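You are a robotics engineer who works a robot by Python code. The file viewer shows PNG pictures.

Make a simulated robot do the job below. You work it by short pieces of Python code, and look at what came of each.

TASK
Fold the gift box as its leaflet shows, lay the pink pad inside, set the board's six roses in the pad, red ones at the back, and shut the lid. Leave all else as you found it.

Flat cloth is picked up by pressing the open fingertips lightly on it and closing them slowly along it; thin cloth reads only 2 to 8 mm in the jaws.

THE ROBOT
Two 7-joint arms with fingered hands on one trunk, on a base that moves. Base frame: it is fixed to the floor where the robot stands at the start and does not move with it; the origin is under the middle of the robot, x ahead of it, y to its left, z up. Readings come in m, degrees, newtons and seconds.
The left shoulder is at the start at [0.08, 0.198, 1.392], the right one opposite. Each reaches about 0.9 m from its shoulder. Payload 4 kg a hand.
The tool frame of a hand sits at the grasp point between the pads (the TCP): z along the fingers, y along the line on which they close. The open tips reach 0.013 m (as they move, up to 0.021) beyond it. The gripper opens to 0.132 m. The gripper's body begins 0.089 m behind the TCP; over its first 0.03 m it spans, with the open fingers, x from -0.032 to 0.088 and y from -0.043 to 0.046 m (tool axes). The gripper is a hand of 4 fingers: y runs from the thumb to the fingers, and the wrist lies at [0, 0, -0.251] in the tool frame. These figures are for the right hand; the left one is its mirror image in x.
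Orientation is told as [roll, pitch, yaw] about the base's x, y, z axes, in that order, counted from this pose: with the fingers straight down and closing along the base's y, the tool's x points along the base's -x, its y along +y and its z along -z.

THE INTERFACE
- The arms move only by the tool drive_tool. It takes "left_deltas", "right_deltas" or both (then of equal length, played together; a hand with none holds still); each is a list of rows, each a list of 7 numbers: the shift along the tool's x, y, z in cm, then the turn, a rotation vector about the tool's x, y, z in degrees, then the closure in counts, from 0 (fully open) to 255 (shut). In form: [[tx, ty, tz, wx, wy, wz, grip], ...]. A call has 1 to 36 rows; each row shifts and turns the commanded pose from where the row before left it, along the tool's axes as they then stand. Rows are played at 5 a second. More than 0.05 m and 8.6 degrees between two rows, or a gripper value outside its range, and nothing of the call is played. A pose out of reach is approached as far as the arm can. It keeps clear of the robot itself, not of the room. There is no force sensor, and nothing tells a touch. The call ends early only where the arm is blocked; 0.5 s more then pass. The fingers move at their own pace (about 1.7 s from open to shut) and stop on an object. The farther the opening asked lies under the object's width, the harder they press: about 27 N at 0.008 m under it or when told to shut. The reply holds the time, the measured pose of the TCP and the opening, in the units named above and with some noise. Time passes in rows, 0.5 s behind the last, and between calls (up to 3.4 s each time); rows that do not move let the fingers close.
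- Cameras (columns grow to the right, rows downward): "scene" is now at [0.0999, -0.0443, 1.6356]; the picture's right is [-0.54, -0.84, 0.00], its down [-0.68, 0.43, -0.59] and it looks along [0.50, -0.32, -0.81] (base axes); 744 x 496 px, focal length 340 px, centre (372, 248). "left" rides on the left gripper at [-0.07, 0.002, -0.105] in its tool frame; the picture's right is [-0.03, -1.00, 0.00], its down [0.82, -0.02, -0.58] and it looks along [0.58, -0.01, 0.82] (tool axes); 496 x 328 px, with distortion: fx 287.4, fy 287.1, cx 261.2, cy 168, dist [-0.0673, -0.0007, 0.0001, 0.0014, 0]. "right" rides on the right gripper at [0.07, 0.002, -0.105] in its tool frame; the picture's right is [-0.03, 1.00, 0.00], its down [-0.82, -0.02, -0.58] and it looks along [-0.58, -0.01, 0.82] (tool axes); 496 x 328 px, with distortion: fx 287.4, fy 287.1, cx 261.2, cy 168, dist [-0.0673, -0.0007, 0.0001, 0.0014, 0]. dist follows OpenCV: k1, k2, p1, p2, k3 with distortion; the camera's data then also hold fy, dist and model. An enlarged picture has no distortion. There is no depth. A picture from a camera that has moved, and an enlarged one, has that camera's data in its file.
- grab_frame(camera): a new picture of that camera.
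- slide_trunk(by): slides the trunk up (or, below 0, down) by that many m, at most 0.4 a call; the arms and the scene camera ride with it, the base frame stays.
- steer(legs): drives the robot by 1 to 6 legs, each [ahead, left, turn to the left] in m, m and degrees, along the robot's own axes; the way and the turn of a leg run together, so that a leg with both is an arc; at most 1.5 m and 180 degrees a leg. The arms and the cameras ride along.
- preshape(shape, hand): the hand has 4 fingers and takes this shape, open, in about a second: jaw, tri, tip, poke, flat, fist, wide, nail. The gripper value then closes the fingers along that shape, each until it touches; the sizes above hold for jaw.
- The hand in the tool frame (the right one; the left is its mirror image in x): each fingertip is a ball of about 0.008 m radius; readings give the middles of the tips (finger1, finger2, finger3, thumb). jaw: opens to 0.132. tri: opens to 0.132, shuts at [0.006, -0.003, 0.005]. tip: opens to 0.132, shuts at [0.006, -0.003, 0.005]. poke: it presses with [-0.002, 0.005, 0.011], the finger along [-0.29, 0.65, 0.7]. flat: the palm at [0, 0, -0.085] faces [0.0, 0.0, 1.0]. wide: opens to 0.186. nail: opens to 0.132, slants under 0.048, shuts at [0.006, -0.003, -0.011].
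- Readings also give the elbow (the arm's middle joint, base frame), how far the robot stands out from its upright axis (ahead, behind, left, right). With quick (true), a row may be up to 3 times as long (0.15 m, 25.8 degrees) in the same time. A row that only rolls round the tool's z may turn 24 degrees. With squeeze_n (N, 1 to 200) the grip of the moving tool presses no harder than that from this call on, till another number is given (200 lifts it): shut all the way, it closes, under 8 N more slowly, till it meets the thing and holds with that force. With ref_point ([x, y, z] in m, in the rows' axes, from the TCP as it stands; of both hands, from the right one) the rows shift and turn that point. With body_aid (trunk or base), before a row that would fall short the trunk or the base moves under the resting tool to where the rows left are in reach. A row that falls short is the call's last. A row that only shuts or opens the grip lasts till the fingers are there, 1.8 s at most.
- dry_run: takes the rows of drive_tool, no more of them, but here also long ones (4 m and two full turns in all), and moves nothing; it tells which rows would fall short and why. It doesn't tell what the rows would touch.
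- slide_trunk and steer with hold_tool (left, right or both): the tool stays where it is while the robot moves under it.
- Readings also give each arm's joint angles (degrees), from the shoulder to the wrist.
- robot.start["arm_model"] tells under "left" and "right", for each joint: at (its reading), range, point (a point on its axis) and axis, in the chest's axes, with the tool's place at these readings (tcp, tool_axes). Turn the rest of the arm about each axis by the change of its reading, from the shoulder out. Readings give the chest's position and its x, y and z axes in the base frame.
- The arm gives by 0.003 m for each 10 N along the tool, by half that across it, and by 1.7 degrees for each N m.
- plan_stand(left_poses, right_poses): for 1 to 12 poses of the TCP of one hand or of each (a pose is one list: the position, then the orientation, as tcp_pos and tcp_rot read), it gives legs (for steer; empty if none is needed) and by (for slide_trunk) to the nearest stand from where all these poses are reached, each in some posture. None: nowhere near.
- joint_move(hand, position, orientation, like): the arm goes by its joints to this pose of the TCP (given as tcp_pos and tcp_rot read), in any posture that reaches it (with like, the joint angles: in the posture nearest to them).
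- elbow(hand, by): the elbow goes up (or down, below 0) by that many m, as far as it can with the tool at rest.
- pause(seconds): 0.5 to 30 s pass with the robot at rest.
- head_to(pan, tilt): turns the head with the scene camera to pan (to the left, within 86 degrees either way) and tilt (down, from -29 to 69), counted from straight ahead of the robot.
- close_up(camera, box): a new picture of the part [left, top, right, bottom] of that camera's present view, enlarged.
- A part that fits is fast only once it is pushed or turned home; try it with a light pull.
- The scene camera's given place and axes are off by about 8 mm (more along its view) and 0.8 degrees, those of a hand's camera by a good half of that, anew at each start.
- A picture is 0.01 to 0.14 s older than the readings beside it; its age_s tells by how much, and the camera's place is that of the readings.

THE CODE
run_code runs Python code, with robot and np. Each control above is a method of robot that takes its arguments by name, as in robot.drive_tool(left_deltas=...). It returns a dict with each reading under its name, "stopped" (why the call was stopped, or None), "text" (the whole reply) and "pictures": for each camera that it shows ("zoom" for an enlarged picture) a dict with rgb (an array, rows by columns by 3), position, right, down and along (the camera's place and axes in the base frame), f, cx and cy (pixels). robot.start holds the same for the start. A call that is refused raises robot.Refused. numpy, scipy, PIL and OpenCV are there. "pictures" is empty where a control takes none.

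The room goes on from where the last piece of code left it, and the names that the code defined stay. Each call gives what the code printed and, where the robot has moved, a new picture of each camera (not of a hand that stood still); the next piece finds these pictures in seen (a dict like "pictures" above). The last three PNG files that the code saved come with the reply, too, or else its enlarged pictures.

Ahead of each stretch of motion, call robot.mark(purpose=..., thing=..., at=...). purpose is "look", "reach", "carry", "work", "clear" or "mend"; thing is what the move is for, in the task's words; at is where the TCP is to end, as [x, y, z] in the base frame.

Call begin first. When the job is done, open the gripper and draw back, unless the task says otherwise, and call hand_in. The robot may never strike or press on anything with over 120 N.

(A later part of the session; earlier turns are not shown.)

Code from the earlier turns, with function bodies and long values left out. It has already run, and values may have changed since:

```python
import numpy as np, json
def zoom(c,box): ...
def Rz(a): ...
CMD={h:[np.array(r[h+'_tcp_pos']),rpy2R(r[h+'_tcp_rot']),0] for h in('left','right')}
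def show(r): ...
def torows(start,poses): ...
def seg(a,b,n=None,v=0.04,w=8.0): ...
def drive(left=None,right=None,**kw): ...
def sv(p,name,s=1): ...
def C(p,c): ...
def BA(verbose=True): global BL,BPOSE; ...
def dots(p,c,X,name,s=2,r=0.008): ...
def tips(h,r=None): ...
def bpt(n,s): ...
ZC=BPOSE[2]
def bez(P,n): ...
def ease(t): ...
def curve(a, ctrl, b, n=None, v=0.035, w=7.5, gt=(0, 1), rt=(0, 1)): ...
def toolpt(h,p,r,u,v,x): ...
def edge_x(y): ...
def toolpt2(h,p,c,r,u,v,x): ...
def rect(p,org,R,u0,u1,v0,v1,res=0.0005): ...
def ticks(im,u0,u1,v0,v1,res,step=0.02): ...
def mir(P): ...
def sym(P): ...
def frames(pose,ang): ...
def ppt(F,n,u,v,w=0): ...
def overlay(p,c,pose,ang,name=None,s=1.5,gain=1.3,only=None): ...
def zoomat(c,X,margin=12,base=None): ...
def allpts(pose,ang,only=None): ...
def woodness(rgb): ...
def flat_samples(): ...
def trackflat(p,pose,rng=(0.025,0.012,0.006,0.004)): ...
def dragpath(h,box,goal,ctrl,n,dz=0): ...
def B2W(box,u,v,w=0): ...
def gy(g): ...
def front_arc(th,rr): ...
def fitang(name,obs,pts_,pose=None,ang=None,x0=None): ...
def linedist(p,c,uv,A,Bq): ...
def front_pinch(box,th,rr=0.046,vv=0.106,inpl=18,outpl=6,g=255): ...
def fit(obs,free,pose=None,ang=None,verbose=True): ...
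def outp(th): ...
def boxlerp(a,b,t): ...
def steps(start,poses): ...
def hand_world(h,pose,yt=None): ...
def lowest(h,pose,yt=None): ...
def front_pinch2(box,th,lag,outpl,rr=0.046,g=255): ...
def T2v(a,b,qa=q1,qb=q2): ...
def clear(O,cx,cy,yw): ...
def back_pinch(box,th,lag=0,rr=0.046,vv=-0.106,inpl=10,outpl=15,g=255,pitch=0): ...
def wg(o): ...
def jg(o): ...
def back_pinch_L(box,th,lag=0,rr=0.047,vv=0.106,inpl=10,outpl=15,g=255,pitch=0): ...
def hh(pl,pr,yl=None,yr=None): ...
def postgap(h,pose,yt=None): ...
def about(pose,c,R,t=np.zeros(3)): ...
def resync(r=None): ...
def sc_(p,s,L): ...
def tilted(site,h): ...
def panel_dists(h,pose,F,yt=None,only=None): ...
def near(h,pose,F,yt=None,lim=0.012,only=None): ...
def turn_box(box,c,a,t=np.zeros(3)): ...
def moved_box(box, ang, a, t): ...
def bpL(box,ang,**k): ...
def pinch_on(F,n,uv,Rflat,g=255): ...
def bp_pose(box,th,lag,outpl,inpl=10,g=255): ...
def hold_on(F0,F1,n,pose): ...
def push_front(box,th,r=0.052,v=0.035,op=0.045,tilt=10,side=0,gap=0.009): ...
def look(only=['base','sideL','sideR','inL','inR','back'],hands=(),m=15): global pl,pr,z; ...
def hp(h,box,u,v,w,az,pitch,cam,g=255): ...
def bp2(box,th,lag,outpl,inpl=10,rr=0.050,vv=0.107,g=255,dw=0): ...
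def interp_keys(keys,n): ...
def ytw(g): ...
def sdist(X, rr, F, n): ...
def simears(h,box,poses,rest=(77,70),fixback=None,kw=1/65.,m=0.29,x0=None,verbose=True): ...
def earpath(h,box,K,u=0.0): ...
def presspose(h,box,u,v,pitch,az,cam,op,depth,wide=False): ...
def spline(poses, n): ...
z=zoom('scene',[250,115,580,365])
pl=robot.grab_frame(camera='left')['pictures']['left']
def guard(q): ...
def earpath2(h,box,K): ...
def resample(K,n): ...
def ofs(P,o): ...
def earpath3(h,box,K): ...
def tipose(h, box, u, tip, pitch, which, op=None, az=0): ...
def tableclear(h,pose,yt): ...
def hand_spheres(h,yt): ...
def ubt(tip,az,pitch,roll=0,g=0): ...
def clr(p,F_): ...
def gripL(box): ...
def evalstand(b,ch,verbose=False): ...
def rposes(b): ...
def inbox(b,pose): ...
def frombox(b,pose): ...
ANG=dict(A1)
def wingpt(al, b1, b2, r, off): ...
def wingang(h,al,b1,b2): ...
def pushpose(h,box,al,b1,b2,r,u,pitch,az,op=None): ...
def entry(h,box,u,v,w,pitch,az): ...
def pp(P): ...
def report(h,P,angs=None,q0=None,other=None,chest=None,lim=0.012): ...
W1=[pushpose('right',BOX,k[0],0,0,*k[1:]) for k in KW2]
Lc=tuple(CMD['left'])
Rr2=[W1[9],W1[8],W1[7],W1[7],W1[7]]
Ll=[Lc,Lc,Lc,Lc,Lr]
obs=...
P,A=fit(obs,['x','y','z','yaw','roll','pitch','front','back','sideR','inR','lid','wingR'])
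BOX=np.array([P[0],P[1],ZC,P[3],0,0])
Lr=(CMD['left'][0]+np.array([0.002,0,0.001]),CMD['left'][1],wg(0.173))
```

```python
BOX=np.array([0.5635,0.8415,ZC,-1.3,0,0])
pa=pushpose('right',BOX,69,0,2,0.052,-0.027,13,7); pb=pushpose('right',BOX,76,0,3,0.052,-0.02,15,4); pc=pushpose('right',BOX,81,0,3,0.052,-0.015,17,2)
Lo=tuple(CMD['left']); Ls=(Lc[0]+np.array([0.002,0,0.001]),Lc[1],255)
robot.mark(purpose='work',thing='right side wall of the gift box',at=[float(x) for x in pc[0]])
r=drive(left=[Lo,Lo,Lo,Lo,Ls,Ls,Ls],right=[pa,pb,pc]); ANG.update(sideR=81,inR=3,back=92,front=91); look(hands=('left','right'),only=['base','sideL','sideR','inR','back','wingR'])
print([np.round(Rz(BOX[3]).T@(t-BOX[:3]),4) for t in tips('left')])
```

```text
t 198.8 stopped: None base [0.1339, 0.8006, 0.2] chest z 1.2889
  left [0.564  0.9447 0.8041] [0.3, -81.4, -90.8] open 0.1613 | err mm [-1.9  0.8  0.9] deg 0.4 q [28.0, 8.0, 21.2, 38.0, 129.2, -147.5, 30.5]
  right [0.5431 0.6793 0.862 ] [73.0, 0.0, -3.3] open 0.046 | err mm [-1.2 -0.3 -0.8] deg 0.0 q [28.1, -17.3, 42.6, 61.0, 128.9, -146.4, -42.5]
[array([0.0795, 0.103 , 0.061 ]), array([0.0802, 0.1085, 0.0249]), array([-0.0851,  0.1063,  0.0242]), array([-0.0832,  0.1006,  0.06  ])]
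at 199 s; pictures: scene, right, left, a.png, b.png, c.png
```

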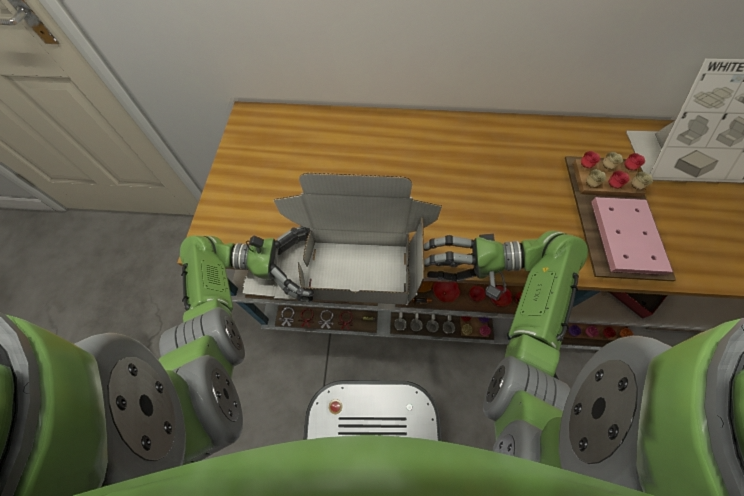

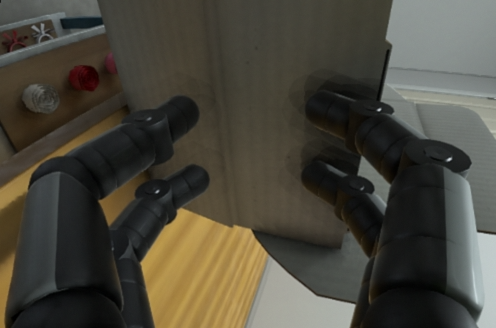

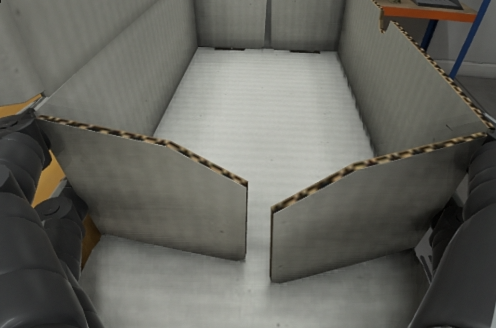

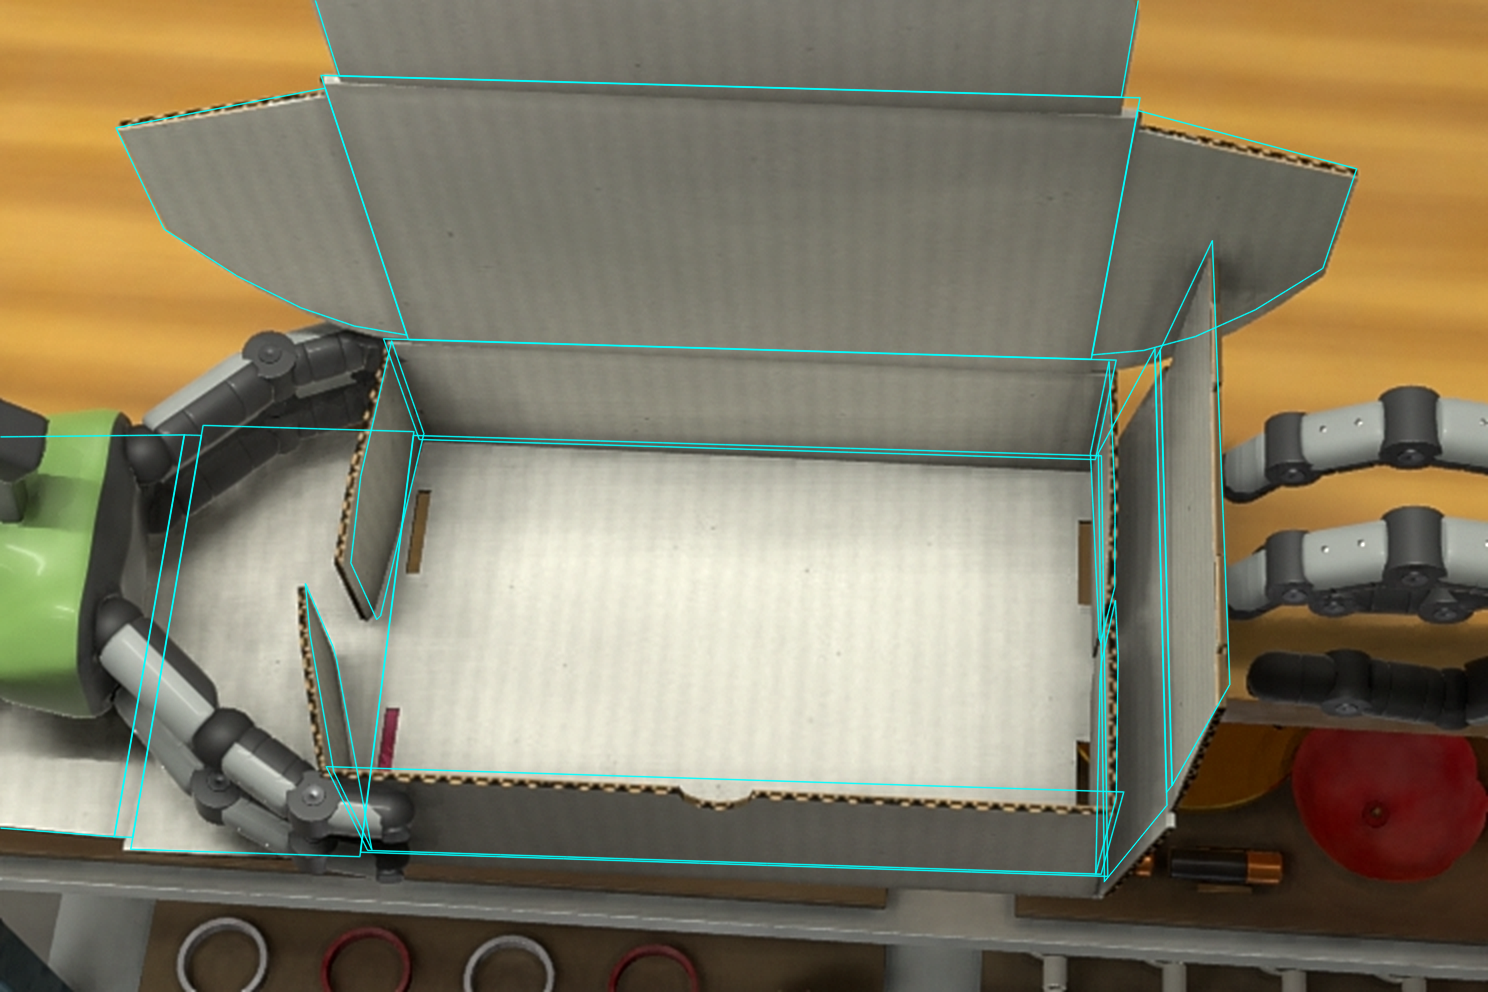

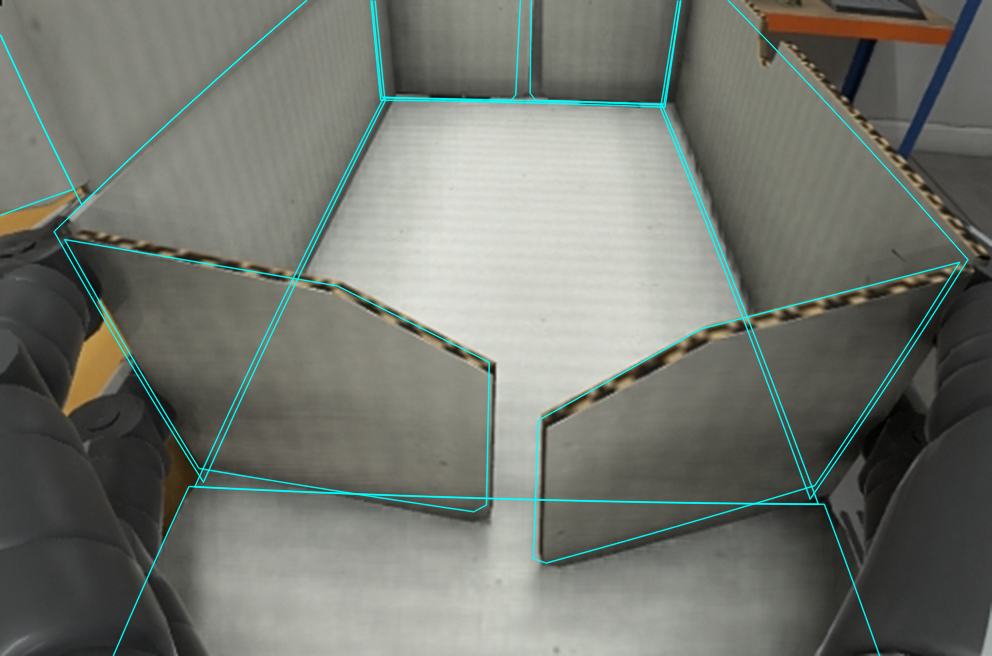

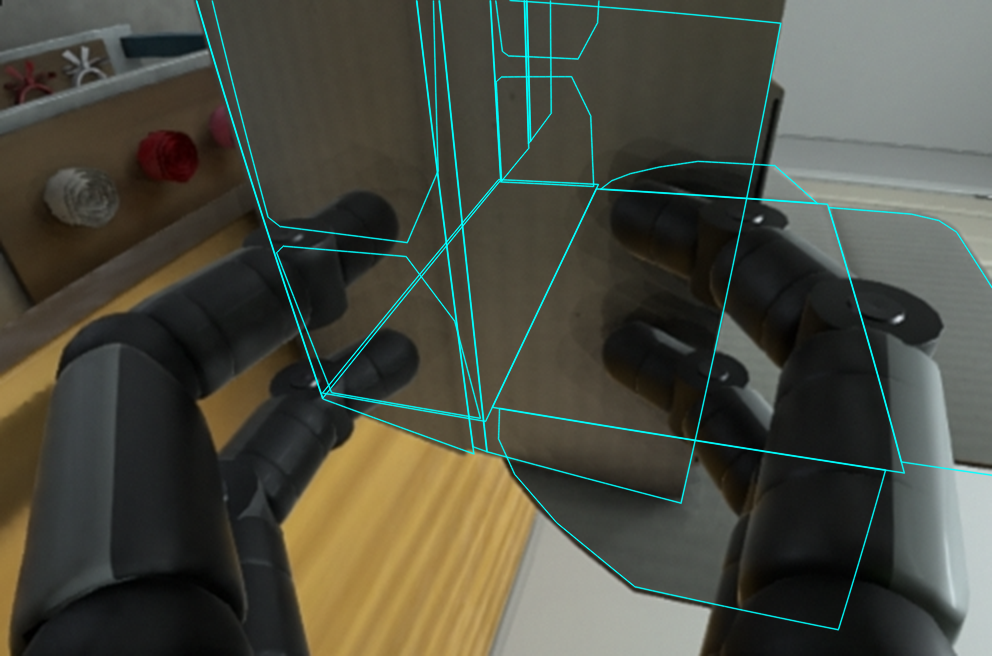

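```python
obs=sc_(z,2,[((421,446),'base',(0.075,0.116)),((1080,470),'base',(0.075,-0.1),(0.075,0.1)),((1114,809),'front',(-0.149,-0.117)),((324,775),'front',(-0.149,0.117)),
 ((1114,369),'back',(0.15,-0.117)),((386,342),'back',(0.15,0.117)),((1171,822),'sideR',(-0.0775,-0.194)),((1101,897),'sideR',(-0.0775,-0.122)),
 ((1214,258),'inR',(0.0703,-0.2705)),((1223,703),'inR',(-0.0703,-0.2705)),((425,491),'base',(0.056,0.114)),((413,573),'base',(0.025,0.114)),((392,709),'base',(-0.025,0.114)),((1085,521),'base',(0.056,-0.114)),
 ((1357,174),'wingR',(0.2695,-0.173)),((1141,114),'lid',(0.298,-0.11)),((321,79),'lid',(0.298,0.11))])
obs+=[(pl,'left',(428/2,98/2),'base',(0.056,-0.114)),(pl,'left',(638/2,103/2),'base',(-0.056,-0.114)),(pl,'left',(68/2,234/2),'back',(0.148,0.117)),(pl,'left',(986/2,258/2),'front',(-0.148,0.117))]
P,A=fit(obs,['x','y','z','yaw','roll','pitch','front','back','sideR','inR','lid','wingR'])
BOX=np.array([P[0],P[1],ZC,P[3],0,0]); ANG.update({k:A[k] for k in('front','back','sideR','inR','lid','wingR')})
def rollpose(h,box,th,r,pitch,u=-0.008,op=None,al=90): return pushpose(h,box,al,th/2,th/2,r,u,pitch,0,op=op)
def tipsvw(h,box,p):
    yt=ytw(p[2]); return [np.round((Rz(box[3]).T@(p[0]+p[1]@np.array([0,s*yt,0.005])-box[:3]))[1:]*[1 if h=='left' else -1,1],4) for s in (1,-1)]
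KR=[(4,0.052,21),(15,0.052,27),(27,0.051,34),(40,0.049,41),(52,0.046,48),(64,0.043,54),(76,0.041,61),(88,0.040,68),(100,0.040,75),(112,0.041,82),(124,0.043,88),(135,0.046,90)]
RO=[rollpose('right',BOX,*k) for k in KR]
for k,p in zip(KR,RO): print(k,tipsvw('right',BOX,p))
steps(CMD['right'],RO)
o=report('right',RO,angs=[wingang('right',90,k[0]/2,k[0]/2) for k in KR],other=CMD['left'],lim=0.02)
```

```text
{'x': np.float64(559.3), 'y': np.float64(842.3), 'z': np.float64(764.2), 'yaw': np.float64(-2.2), 'roll': np.float64(-0.2), 'pitch': np.float64(0.0), 'front': np.float64(91.5), 'back': np.float64(92.3), 'sideR': np.float64(79.5), 'inR': np.float64(7.0), 'lid': np.float64(-0.1), 'wingR': np.float64(-1.2)} res mm [ 1.6 -0.3  0.2  0.2  0.  -0.6 -1.1  0.2  0.5  0.1 -0.4 -0.   0.3  1.2 -0.3  0.1 -1.1  0.1 -0.1 -0.6  0.2 -0.3  0.1 -0.   0.7  0.4 -0.2  0.4 -0.  -0.2 -0.6 -1.2 -0.   0.2  1.   0.2  1.8  0.7 -0.7
  0.6  0.1]
(4, 0.052, 21) [array([0.1262, 0.1316]), array([0.1481, 0.0746])]
(15, 0.052, 27) [array([0.1155, 0.1318]), array([0.1432, 0.0774])]
(27, 0.051, 34) [array([0.1044, 0.1288]), array([0.1385, 0.0783])]
(40, 0.049, 41) [array([0.0941, 0.1226]), array([0.1342, 0.0766])]
(52, 0.046, 48) [array([0.0873, 0.1146]), array([0.1326, 0.0738])]
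(64, 0.043, 54) [array([0.0826, 0.106 ]), array([0.1319, 0.0701])]
(76, 0.041, 61) [array([0.079 , 0.0974]), array([0.1323, 0.0678])]
(88, 0.04, 68) [array([0.0762, 0.0888]), array([0.1328, 0.0659])]
(100, 0.04, 75) [array([0.0743, 0.0798]), array([0.1332, 0.0641])]
(112, 0.041, 82) [array([0.0732, 0.0704]), array([0.1336, 0.0619])]
(124, 0.043, 88) [array([0.0734, 0.0602]), array([0.1344, 0.058 ])]
(135, 0.046, 90) [array([0.0442, 0.0805]), array([0.1052, 0.0805])]
max step cm 3.6 deg 7.0
0 [0.546 0.701 0.867] [  24  -19   43   66  123 -142  -43] e0.0 g0.13 reach0.484 tab0.067 {'sideR': 19, 'topR': 19, 'inR': 1} hh 0.227
1 [0.546 0.709 0.869] [  21  -21   45   71  116 -139  -41] e0.0 g0.13 reach0.462 tab0.071 {'earFR': 18, 'sideR': 14, 'topR': 14, 'inR': 1} hh 0.217
2 [0.547 0.717 0.868] [  17  -23   46   76  109 -137  -39] e0.0 g0.12 reach0.440 tab0.072 {'earBR': 19, 'earFR': 14, 'sideR': 10, 'topR': 10, 'inR': 1} hh 0.206
3 [0.547 0.725 0.865] [  13  -25   47   80  101 -135  -36] e0.0 g0.09 reach0.423 tab0.070 {'earBR': 15, 'earFR': 10, 'sideR': 5, 'topR': 5, 'inR': 1} hh 0.194
4 [0.547 0.729 0.86 ] [   8  -25   48   83   93 -134  -33] e0.0 g0.06 reach0.410 tab0.067 {'earBR': 12, 'earFR': 7, 'sideR': 3, 'topR': 3, 'inR': 1} hh 0.186
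5 [0.547 0.732 0.854] [   4  -25   48   85   87 -133  -31] e0.0 g0.03 reach0.402 tab0.064 {'earBR': 9, 'earFR': 5, 'sideR': 2, 'topR': 3, 'inR': 1} hh 0.179
6 [0.547 0.735 0.849] [  -1  -25   49   86   80 -134  -27] e0.0 g-0.01 reach0.396 tab0.062 {'earBR': 8, 'earFR': 4, 'sideR': 3, 'topR': 4, 'inR': 1} hh 0.174
7 [0.547 0.736 0.844] [  -6  -24   49   86   74 -136  -23] e0.0 g-0.04 reach0.394 tab0.060 {'earBR': 7, 'earFR': 5, 'sideR': 3, 'topR': 6, 'inR': 1} hh 0.170
8 [0.547 0.738 0.839] [ -11  -23   50   85   68 -138  -19] e0.0 g-0.07 reach0.397 tab0.058 {'earBR': 6, 'earFR': 5, 'sideR': 4, 'topR': 7, 'inR': 1} hh 0.167
9 [0.547 0.739 0.833] [ -16  -22   50   83   62 -140  -15] e0.0 g-0.10 reach0.404 tab0.056 {'earBR': 6, 'earFR': 5, 'sideR': 4, 'topR': 8, 'inR': 1} hh 0.161
10 [0.547 0.739 0.826] [ -20  -20   50   81   57 -142  -11] e0.0 g-0.12 reach0.414 tab0.052 {'earBR': 6, 'earFR': 6, 'sideR': 5, 'topR': 10, 'inR': 1} hh 0.157
11 [0.548 0.768 0.847] [ -25  -18   55   76   59 -147   -3] e0.0 g-0.14 reach0.418 tab0.074 {'earBR': 16, 'earFR': 11, 'sideR': 7, 'topR': 2, 'inR': 1} hh 0.134
at 199 s; pictures: none, as the robot has not moved
```

```python
def rollpose2(h,box,th,r,pitch,u=-0.008,op=None,al=90): return tipose(h,box,u,wingpt(al,th/2,th/2,r,0.0103),pitch,1,op=op)
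KR=[(4,0.052,21),(15,0.052,27),(27,0.051,34),(40,0.049,41),(52,0.046,48),(64,0.0435,54),(76,0.042,61),(88,0.0415,68),(100,0.042,75),(112,0.0435,82),(124,0.047,87),(136,0.051,90)]
RO=[rollpose('right',BOX,*k) if k[0]<80 else rollpose2('right',BOX,*k) for k in KR]
for k,p in zip(KR,RO): print(k,tipsvw('right',BOX,p))
RO=[seg(CMD['right'],RO[0],2)[0]]+RO
steps(CMD['right'],RO); d=robot.dry_run(right_deltas=torows(CMD['right'],RO)); print(d['text'][:300])
if 'every row is in reach' in d['text']:
    robot.mark(purpose='work',thing='right inner wall of the gift box',at=[float(x) for x in RO[-1][0]])
    r=drive(right=RO); ANG.update(wingang('right',90,68,68)); look(hands=('left','right'),only=['base','sideL','sideR','inR','back','wingR'])
```

```text
(4, 0.052, 21) [array([0.1262, 0.1316]), array([0.1481, 0.0746])]
(15, 0.052, 27) [array([0.1155, 0.1318]), array([0.1432, 0.0774])]
(27, 0.051, 34) [array([0.1044, 0.1288]), array([0.1385, 0.0783])]
(40, 0.049, 41) [array([0.0941, 0.1226]), array([0.1342, 0.0766])]
(52, 0.046, 48) [array([0.0873, 0.1146]), array([0.1326, 0.0738])]
(64, 0.0435, 54) [array([0.0821, 0.1062]), array([0.1315, 0.0703])]
(76, 0.042, 61) [array([0.078 , 0.0976]), array([0.1313, 0.0681])]
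(88, 0.0415, 68) [array([0.0747, 0.0891]), array([0.1313, 0.0662])]
(100, 0.042, 75) [array([0.0723, 0.0797]), array([0.1312, 0.0639])]
(112, 0.0435, 82) [array([0.0708, 0.0696]), array([0.1312, 0.0611])]
(124, 0.047, 87) [array([0.07  , 0.0581]), array([0.1309, 0.0549])]
(136, 0.051, 90) [array([0.0716, 0.0457]), array([0.1326, 0.0457])]
max step cm 1.1 deg 7.0
every row is in reach
right fingertips at the last pose, as now bent (base frame): [[0.531, 0.772, 0.808], [0.567, 0.77, 0.807], [0.565, 0.708, 0.807], [0.529, 0.71, 0.807]]
t 201.8 stopped: None base [0.1339, 0.8005, 0.2] chest z 1.2891
  left [0.5638 0.9448 0.804 ] [0.4, -81.2, -90.8] open 0.1564 | err mm [-2.1  0.9  0.8] deg 0.3 q [27.9, 7.9, 21.2, 38.3, 129.0, -147.2, 30.4]
  right [0.5497 0.7404 0.8162] [0.4, -0.3, -2.4] open 0.0408 | err mm [ 2.3 -0.1  3.6] deg 0.5 q [-21.5, -19.8, 49.7, 78.8, 53.2, -138.8, -12.4]
at 202 s; pictures: scene, right, left, a.png, b.png, c.png
```

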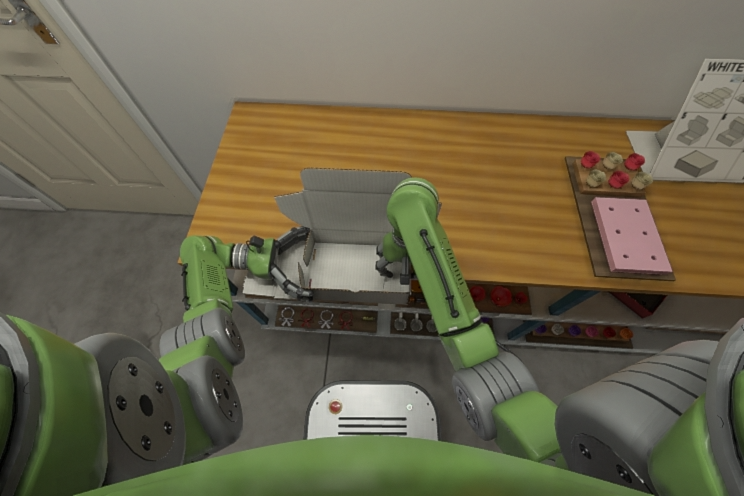

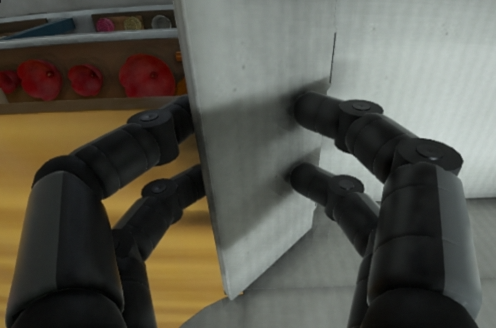

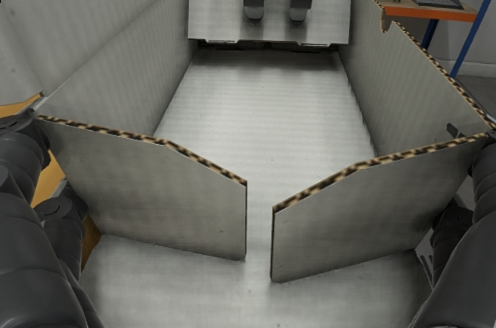

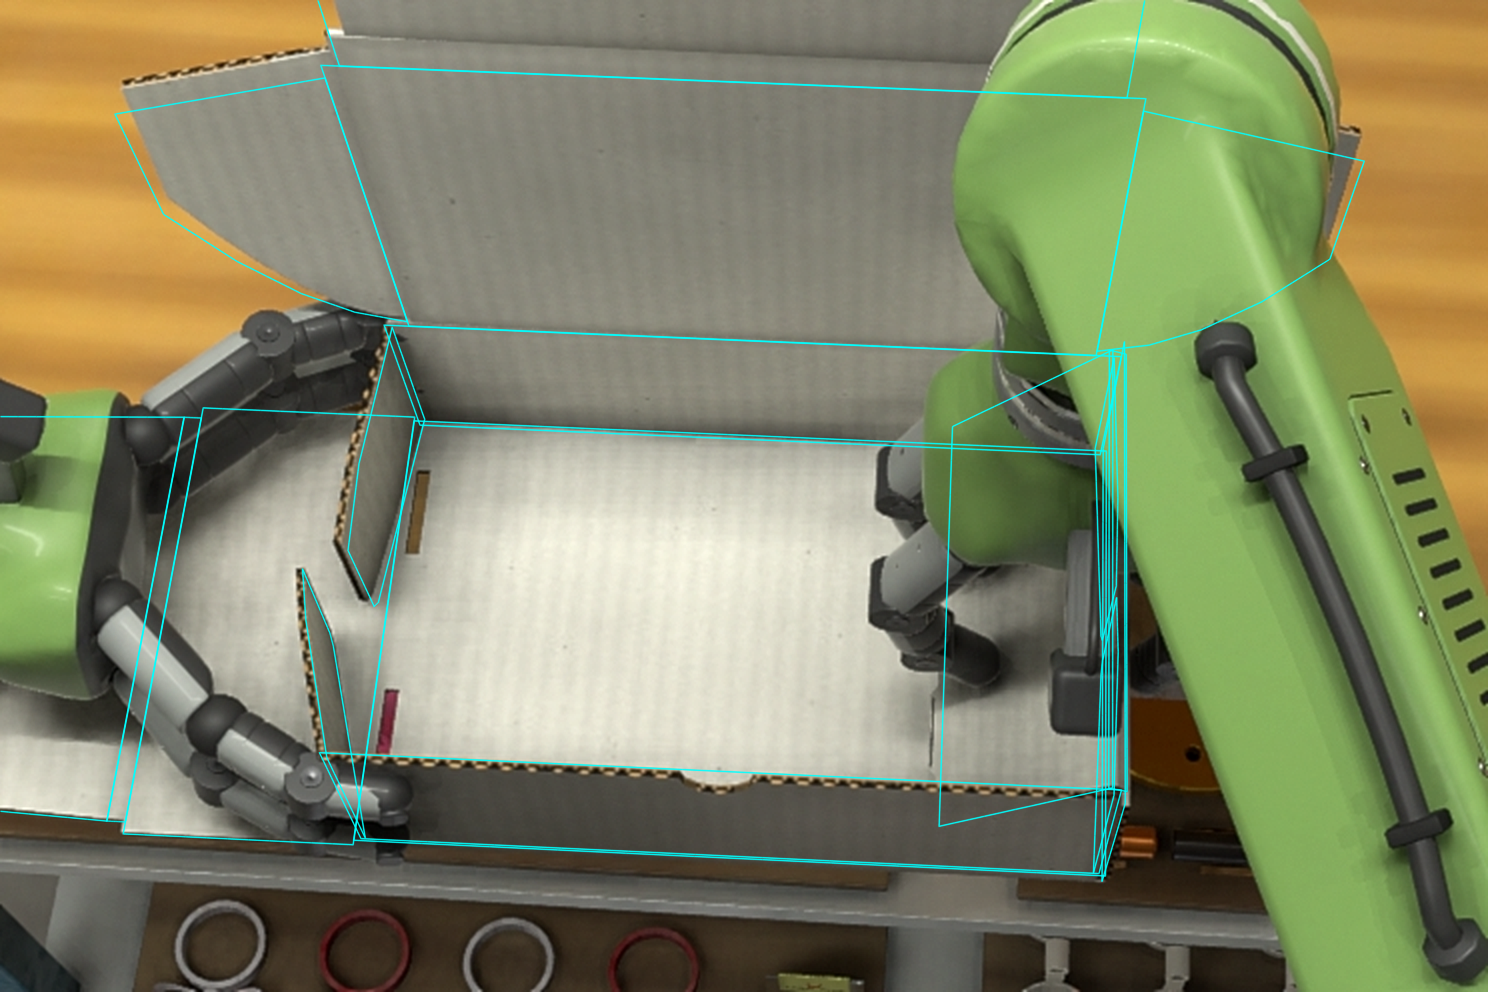

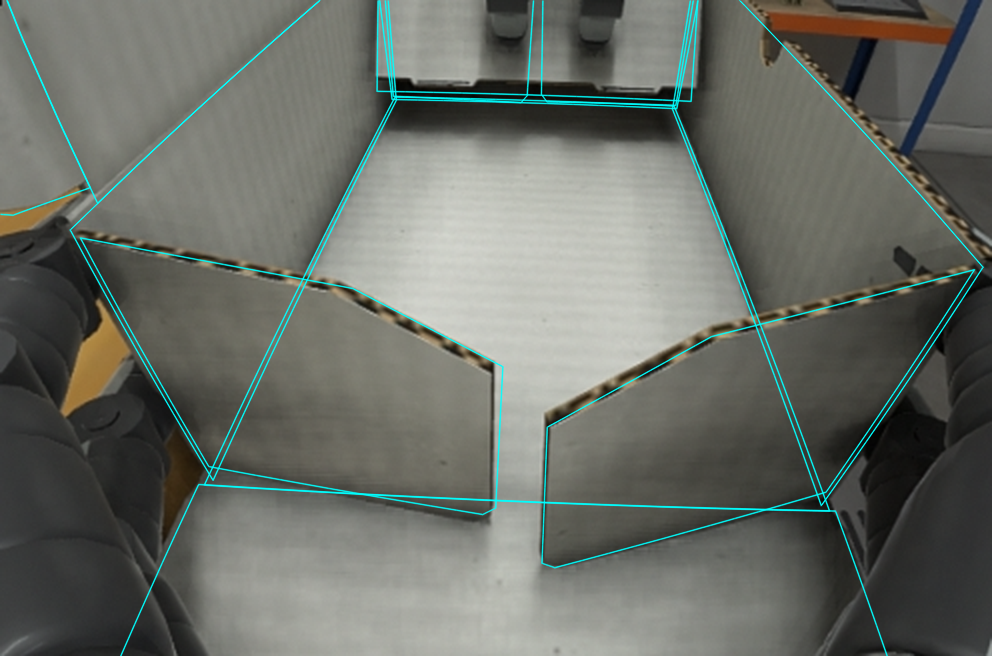

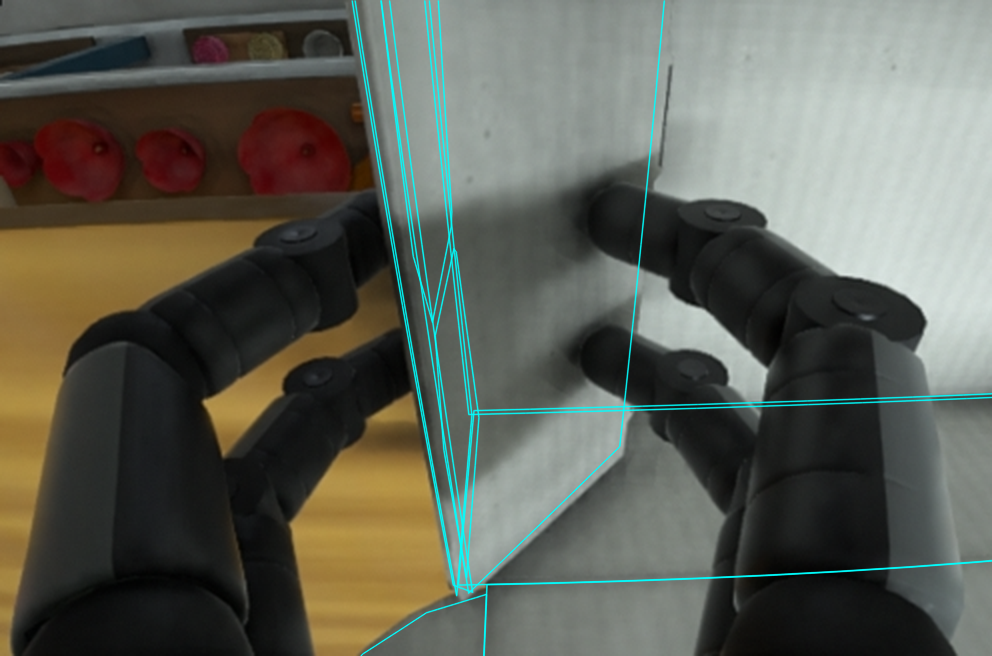

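```python
def tb(h): return np.round(np.array([Rz(BOX[3]).T@(t-BOX[:3]) for t in tips(h)]),4)
print(tb('right')); print(tb('left'))
zl=zoom('left',[170,0,370,100]); overlay(zl,'left',BOX,ANG,'a.png',3,gain=1.2,only=['inR','base','front','back'])
zr=zoom('right',[190,220,350,328]); sv(zr,'b.png',3)
zs=zoom('scene',[385,265,430,310]); sv(zs,'c.png',1.5)
```

```text
[[-0.0231 -0.0761  0.0499]
 [ 0.0124 -0.0774  0.0506]
 [ 0.0126 -0.1312  0.0492]
 [-0.024  -0.1298  0.049 ]]
[[ 0.083   0.1053  0.0603]
 [ 0.0825  0.1094  0.0248]
 [-0.0832  0.1051  0.024 ]
 [-0.0819  0.099   0.0604]]
at 202 s; pictures: a.png, b.png, c.png
```

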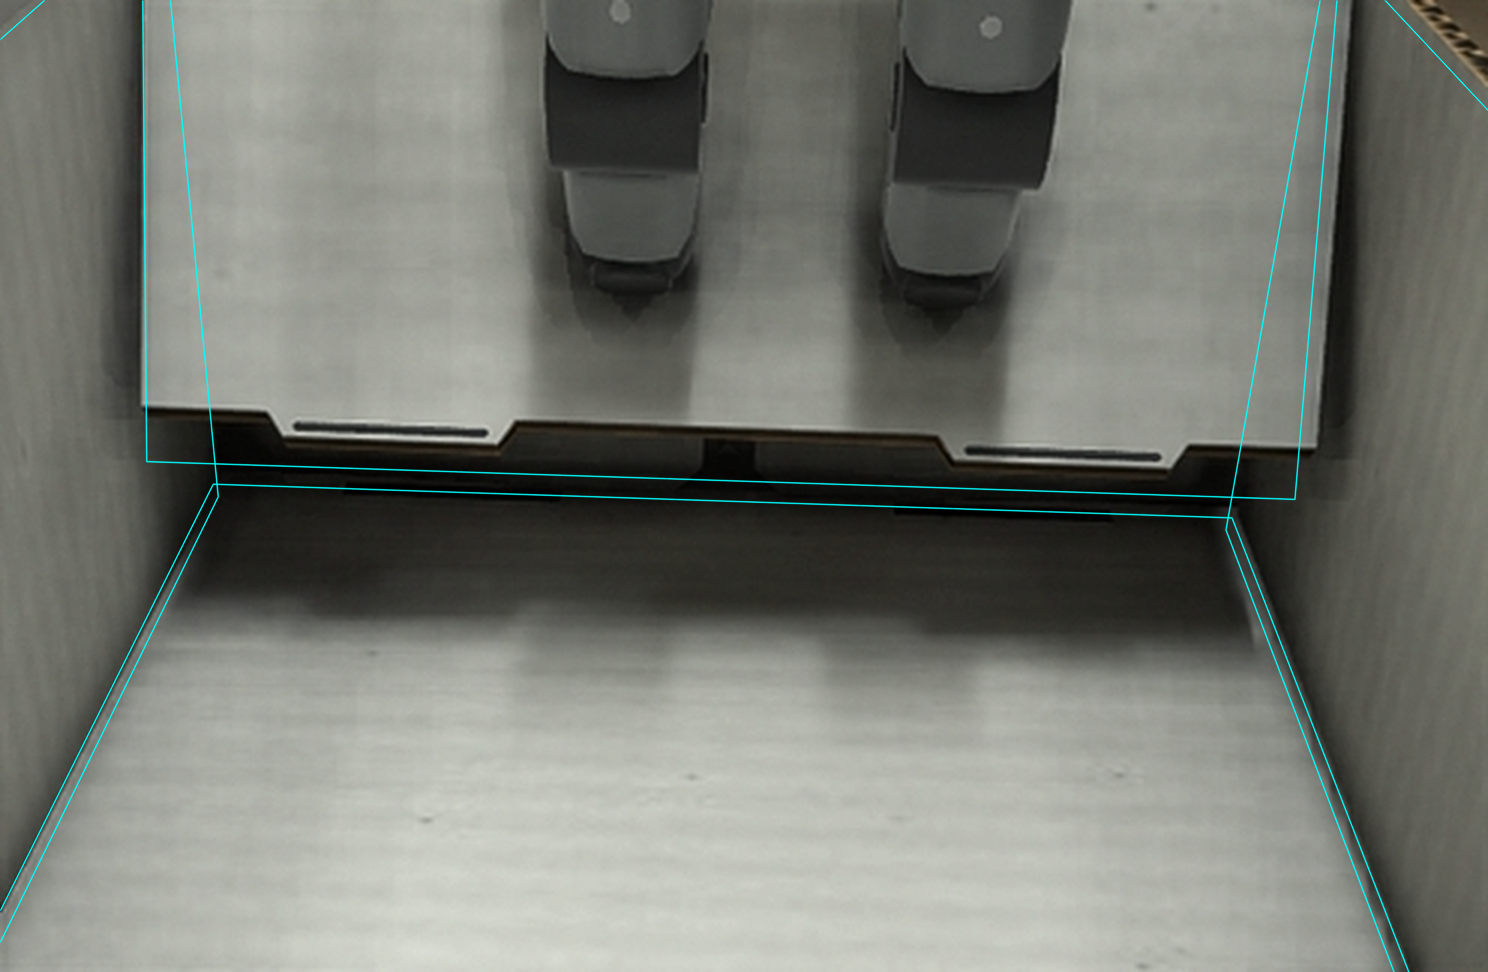

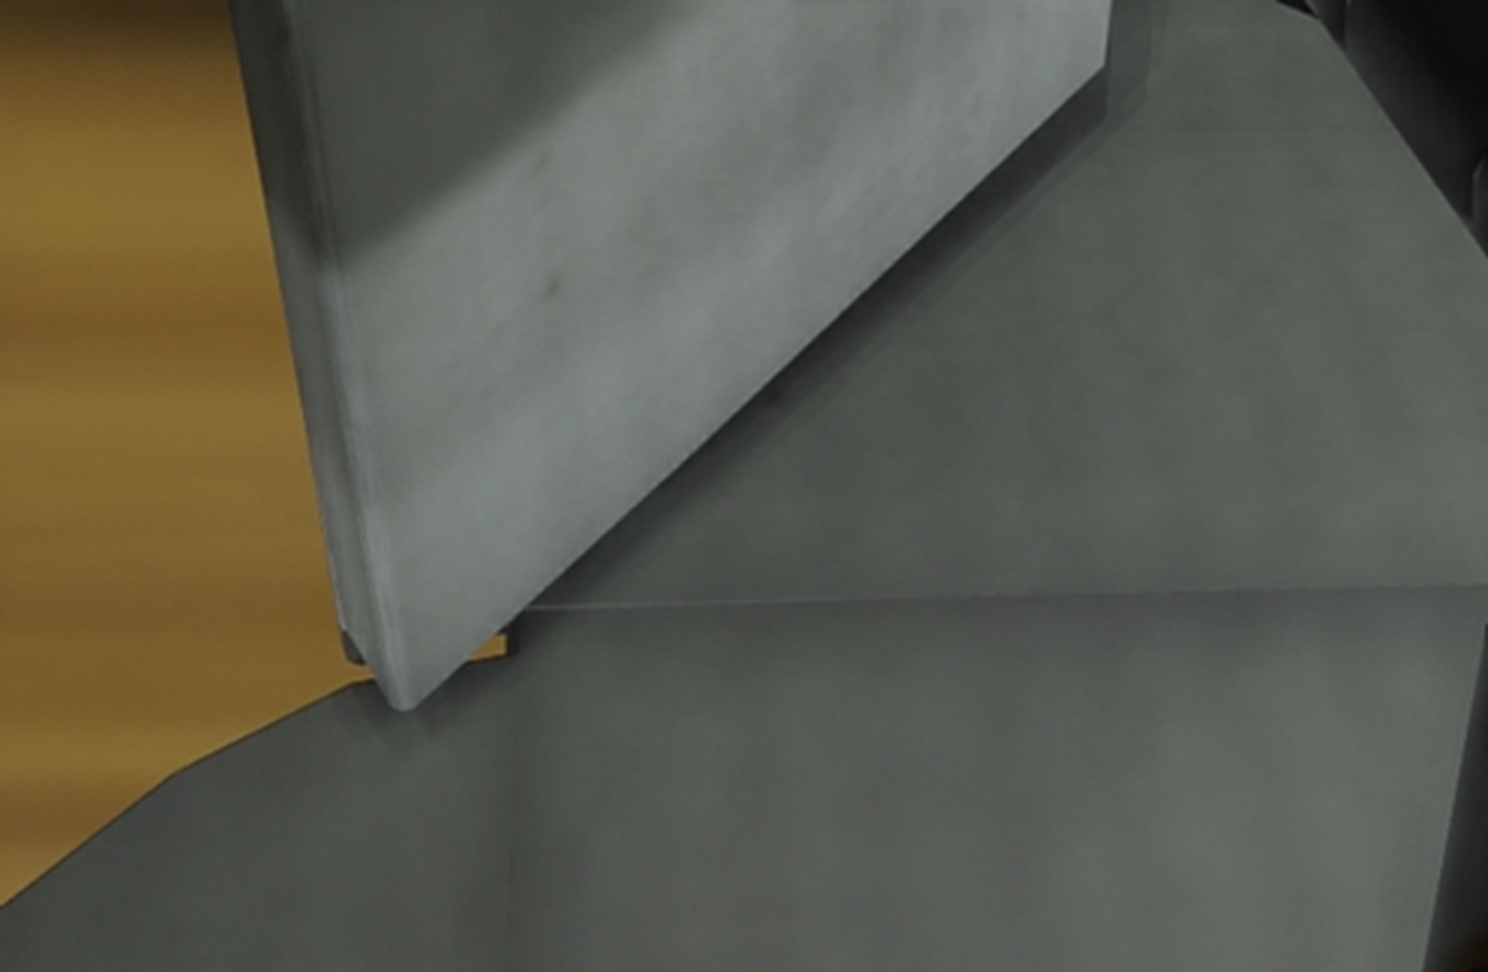

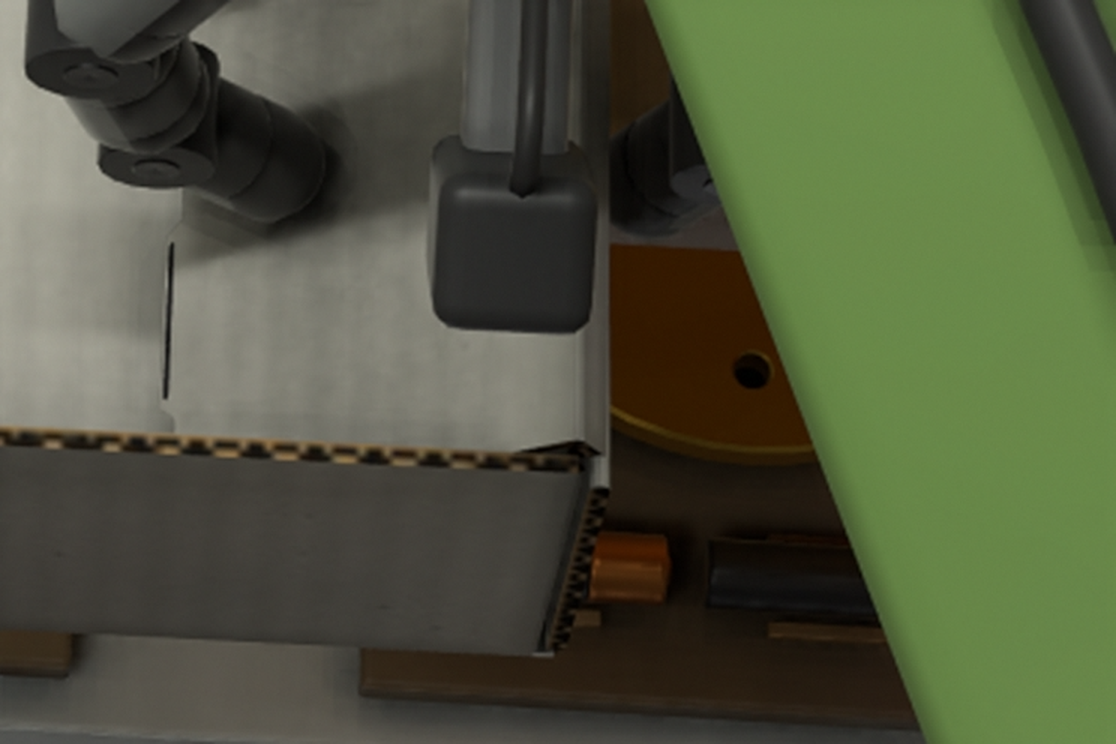

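```python
def pinch(h,box,op,w,vo=0.1305,u=-0.008,g=None):
    p=tipose(h,box,u,(vo,w),90,-1,op=op); return (p[0],p[1],p[2] if g is None else g)
PC=[pinch('right',BOX,0.039,0.042),pinch('right',BOX,0.032,0.038),pinch('right',BOX,0.025,0.035),pinch('right',BOX,0.018,0.033),pinch('right',BOX,0.012,0.032),pinch('right',BOX,0.009,0.032,g=255)]
PC+=[PC[-1]]*2
steps(CMD['right'],PC); print([tipsvw('right',BOX,p) for p in PC])
robot.mark(purpose='work',thing='right inner wall of the gift box',at=[float(x) for x in PC[-1][0]])
r=drive(right=PC,squeeze_n=20); ANG.update(wingang('right',90,90,90)); print(tb('right'))
zl=zoom('left',[170,0,370,100]); overlay(zl,'left',BOX,ANG,'a.png',3,gain=1.2,only=['base'])
pr=robot.grab_frame(camera='right')['pictures']['right']; sv(pr,'b.png',2)
```

```text
max step cm 0.5 deg 0.0
[[array([0.0755, 0.042 ]), array([0.1305, 0.042 ])], [array([0.0825, 0.038 ]), array([0.1305, 0.038 ])], [array([0.0895, 0.035 ]), array([0.1305, 0.035 ])], [array([0.0965, 0.033 ]), array([0.1305, 0.033 ])], [array([0.1025, 0.032 ]), array([0.1305, 0.032 ])], [array([0.11 , 0.032]), array([0.126, 0.032])], [array([0.11 , 0.032]), array([0.126, 0.032])], [array([0.11 , 0.032]), array([0.126, 0.032])]]
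t 203.8 stopped: None base [0.1339, 0.8006, 0.2] chest z 1.2891
  left [0.5652 0.9425 0.8038] [0.3, -81.3, -90.7] open 0.1564 | err mm [-0.7 -1.4  0.6] deg 0.3 q [27.8, 7.7, 21.2, 38.4, 128.9, -147.1, 30.4]
  right [0.5483 0.7262 0.8024] [0.5, -0.3, -2.3] open 0.0371 | err mm [1.5 1.6 3.5] deg 0.6 q [-19.4, -20.0, 47.0, 80.1, 51.1, -135.6, -17.0]
[[-0.0246 -0.0912  0.0361]
 [ 0.0123 -0.093   0.0374]
 [ 0.012  -0.1383  0.0364]
 [-0.0249 -0.1394  0.0359]]
at 205 s; pictures: scene, right, a.png, b.png
```

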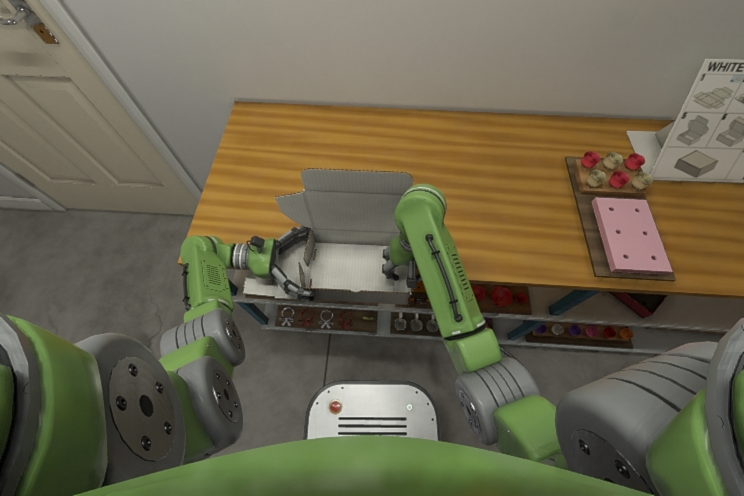

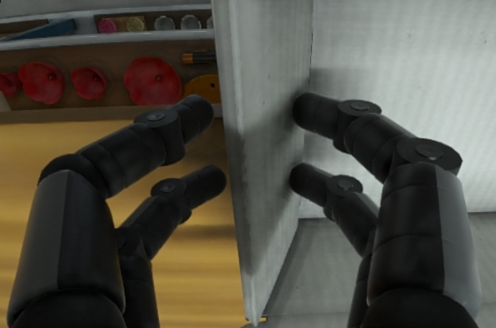

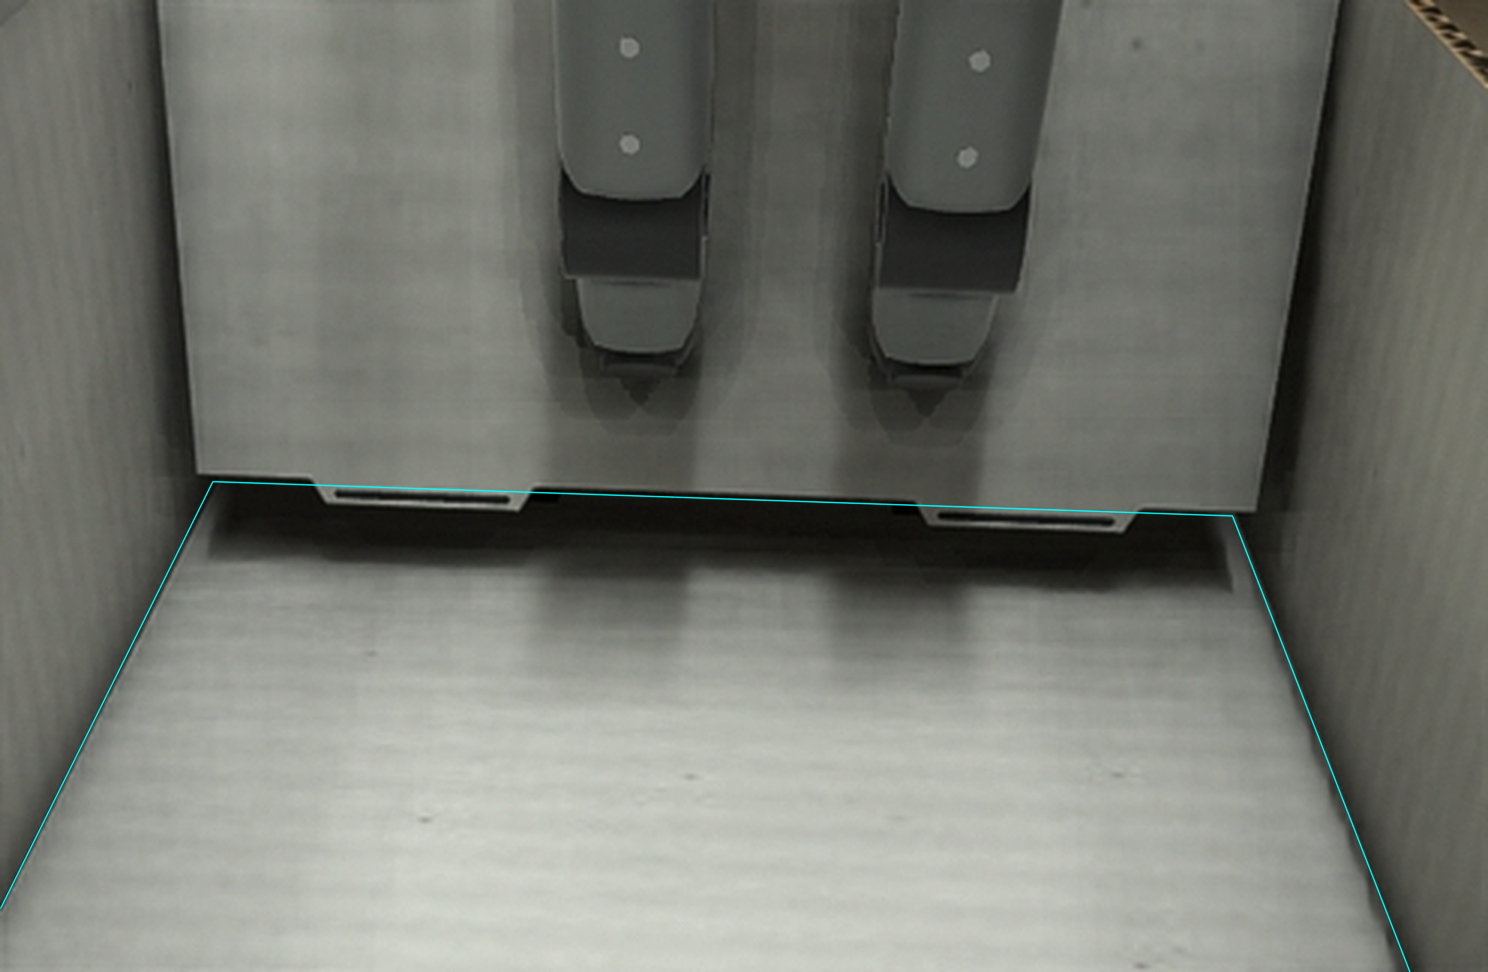

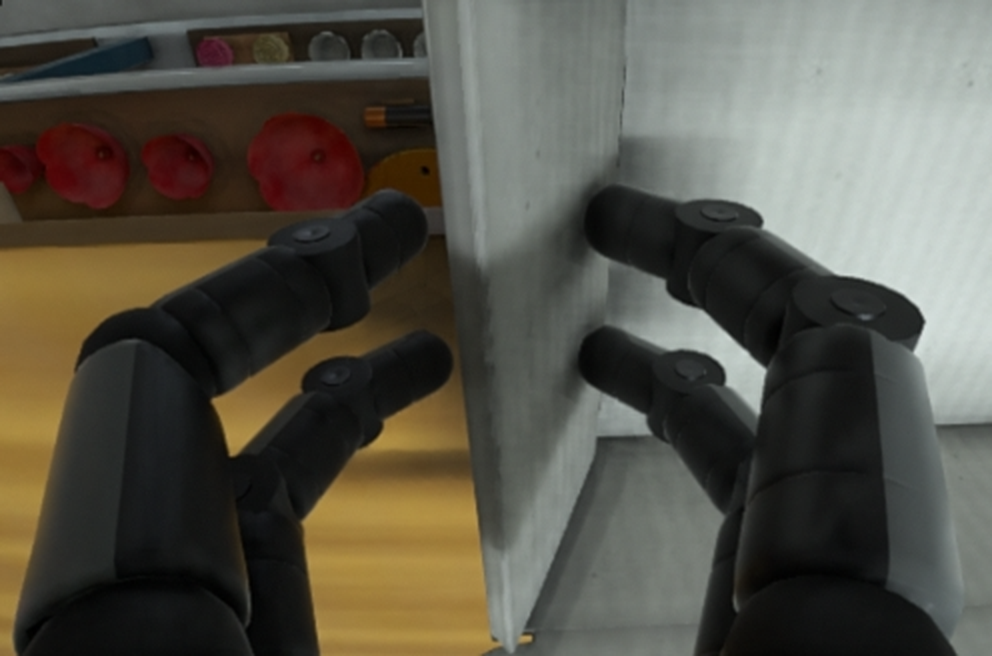

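```python
r=drive(right=[PC[-1]]*3,squeeze_n=200); print(tb('right'))
zl=zoom('left',[170,0,370,100]); overlay(zl,'left',BOX,ANG,'a.png',3,gain=1.2,only=['base'])
pr=robot.grab_frame(camera='right')['pictures']['right']; sv(pr,'b.png',2)
```

```text
t 207.6 stopped: None base [0.1339, 0.8006, 0.2] chest z 1.2891
  left [0.5651 0.9424 0.8037] [0.4, -81.2, -91.0] open 0.1563 | err mm [-0.8 -1.5  0.5] deg 0.2 q [27.8, 7.7, 21.2, 38.4, 128.9, -147.1, 30.3]
  right [0.5483 0.726  0.8024] [0.3, -0.3, -2.3] open 0.0371 | err mm [1.5 1.4 3.5] deg 0.4 q [-19.4, -20.0, 47.0, 80.1, 51.0, -135.6, -17.0]
[[-0.0246 -0.0914  0.0361]
 [ 0.0123 -0.0932  0.0373]
 [ 0.012  -0.1385  0.0365]
 [-0.0249 -0.1396  0.036 ]]
at 209 s; pictures: scene, a.png, b.png
```

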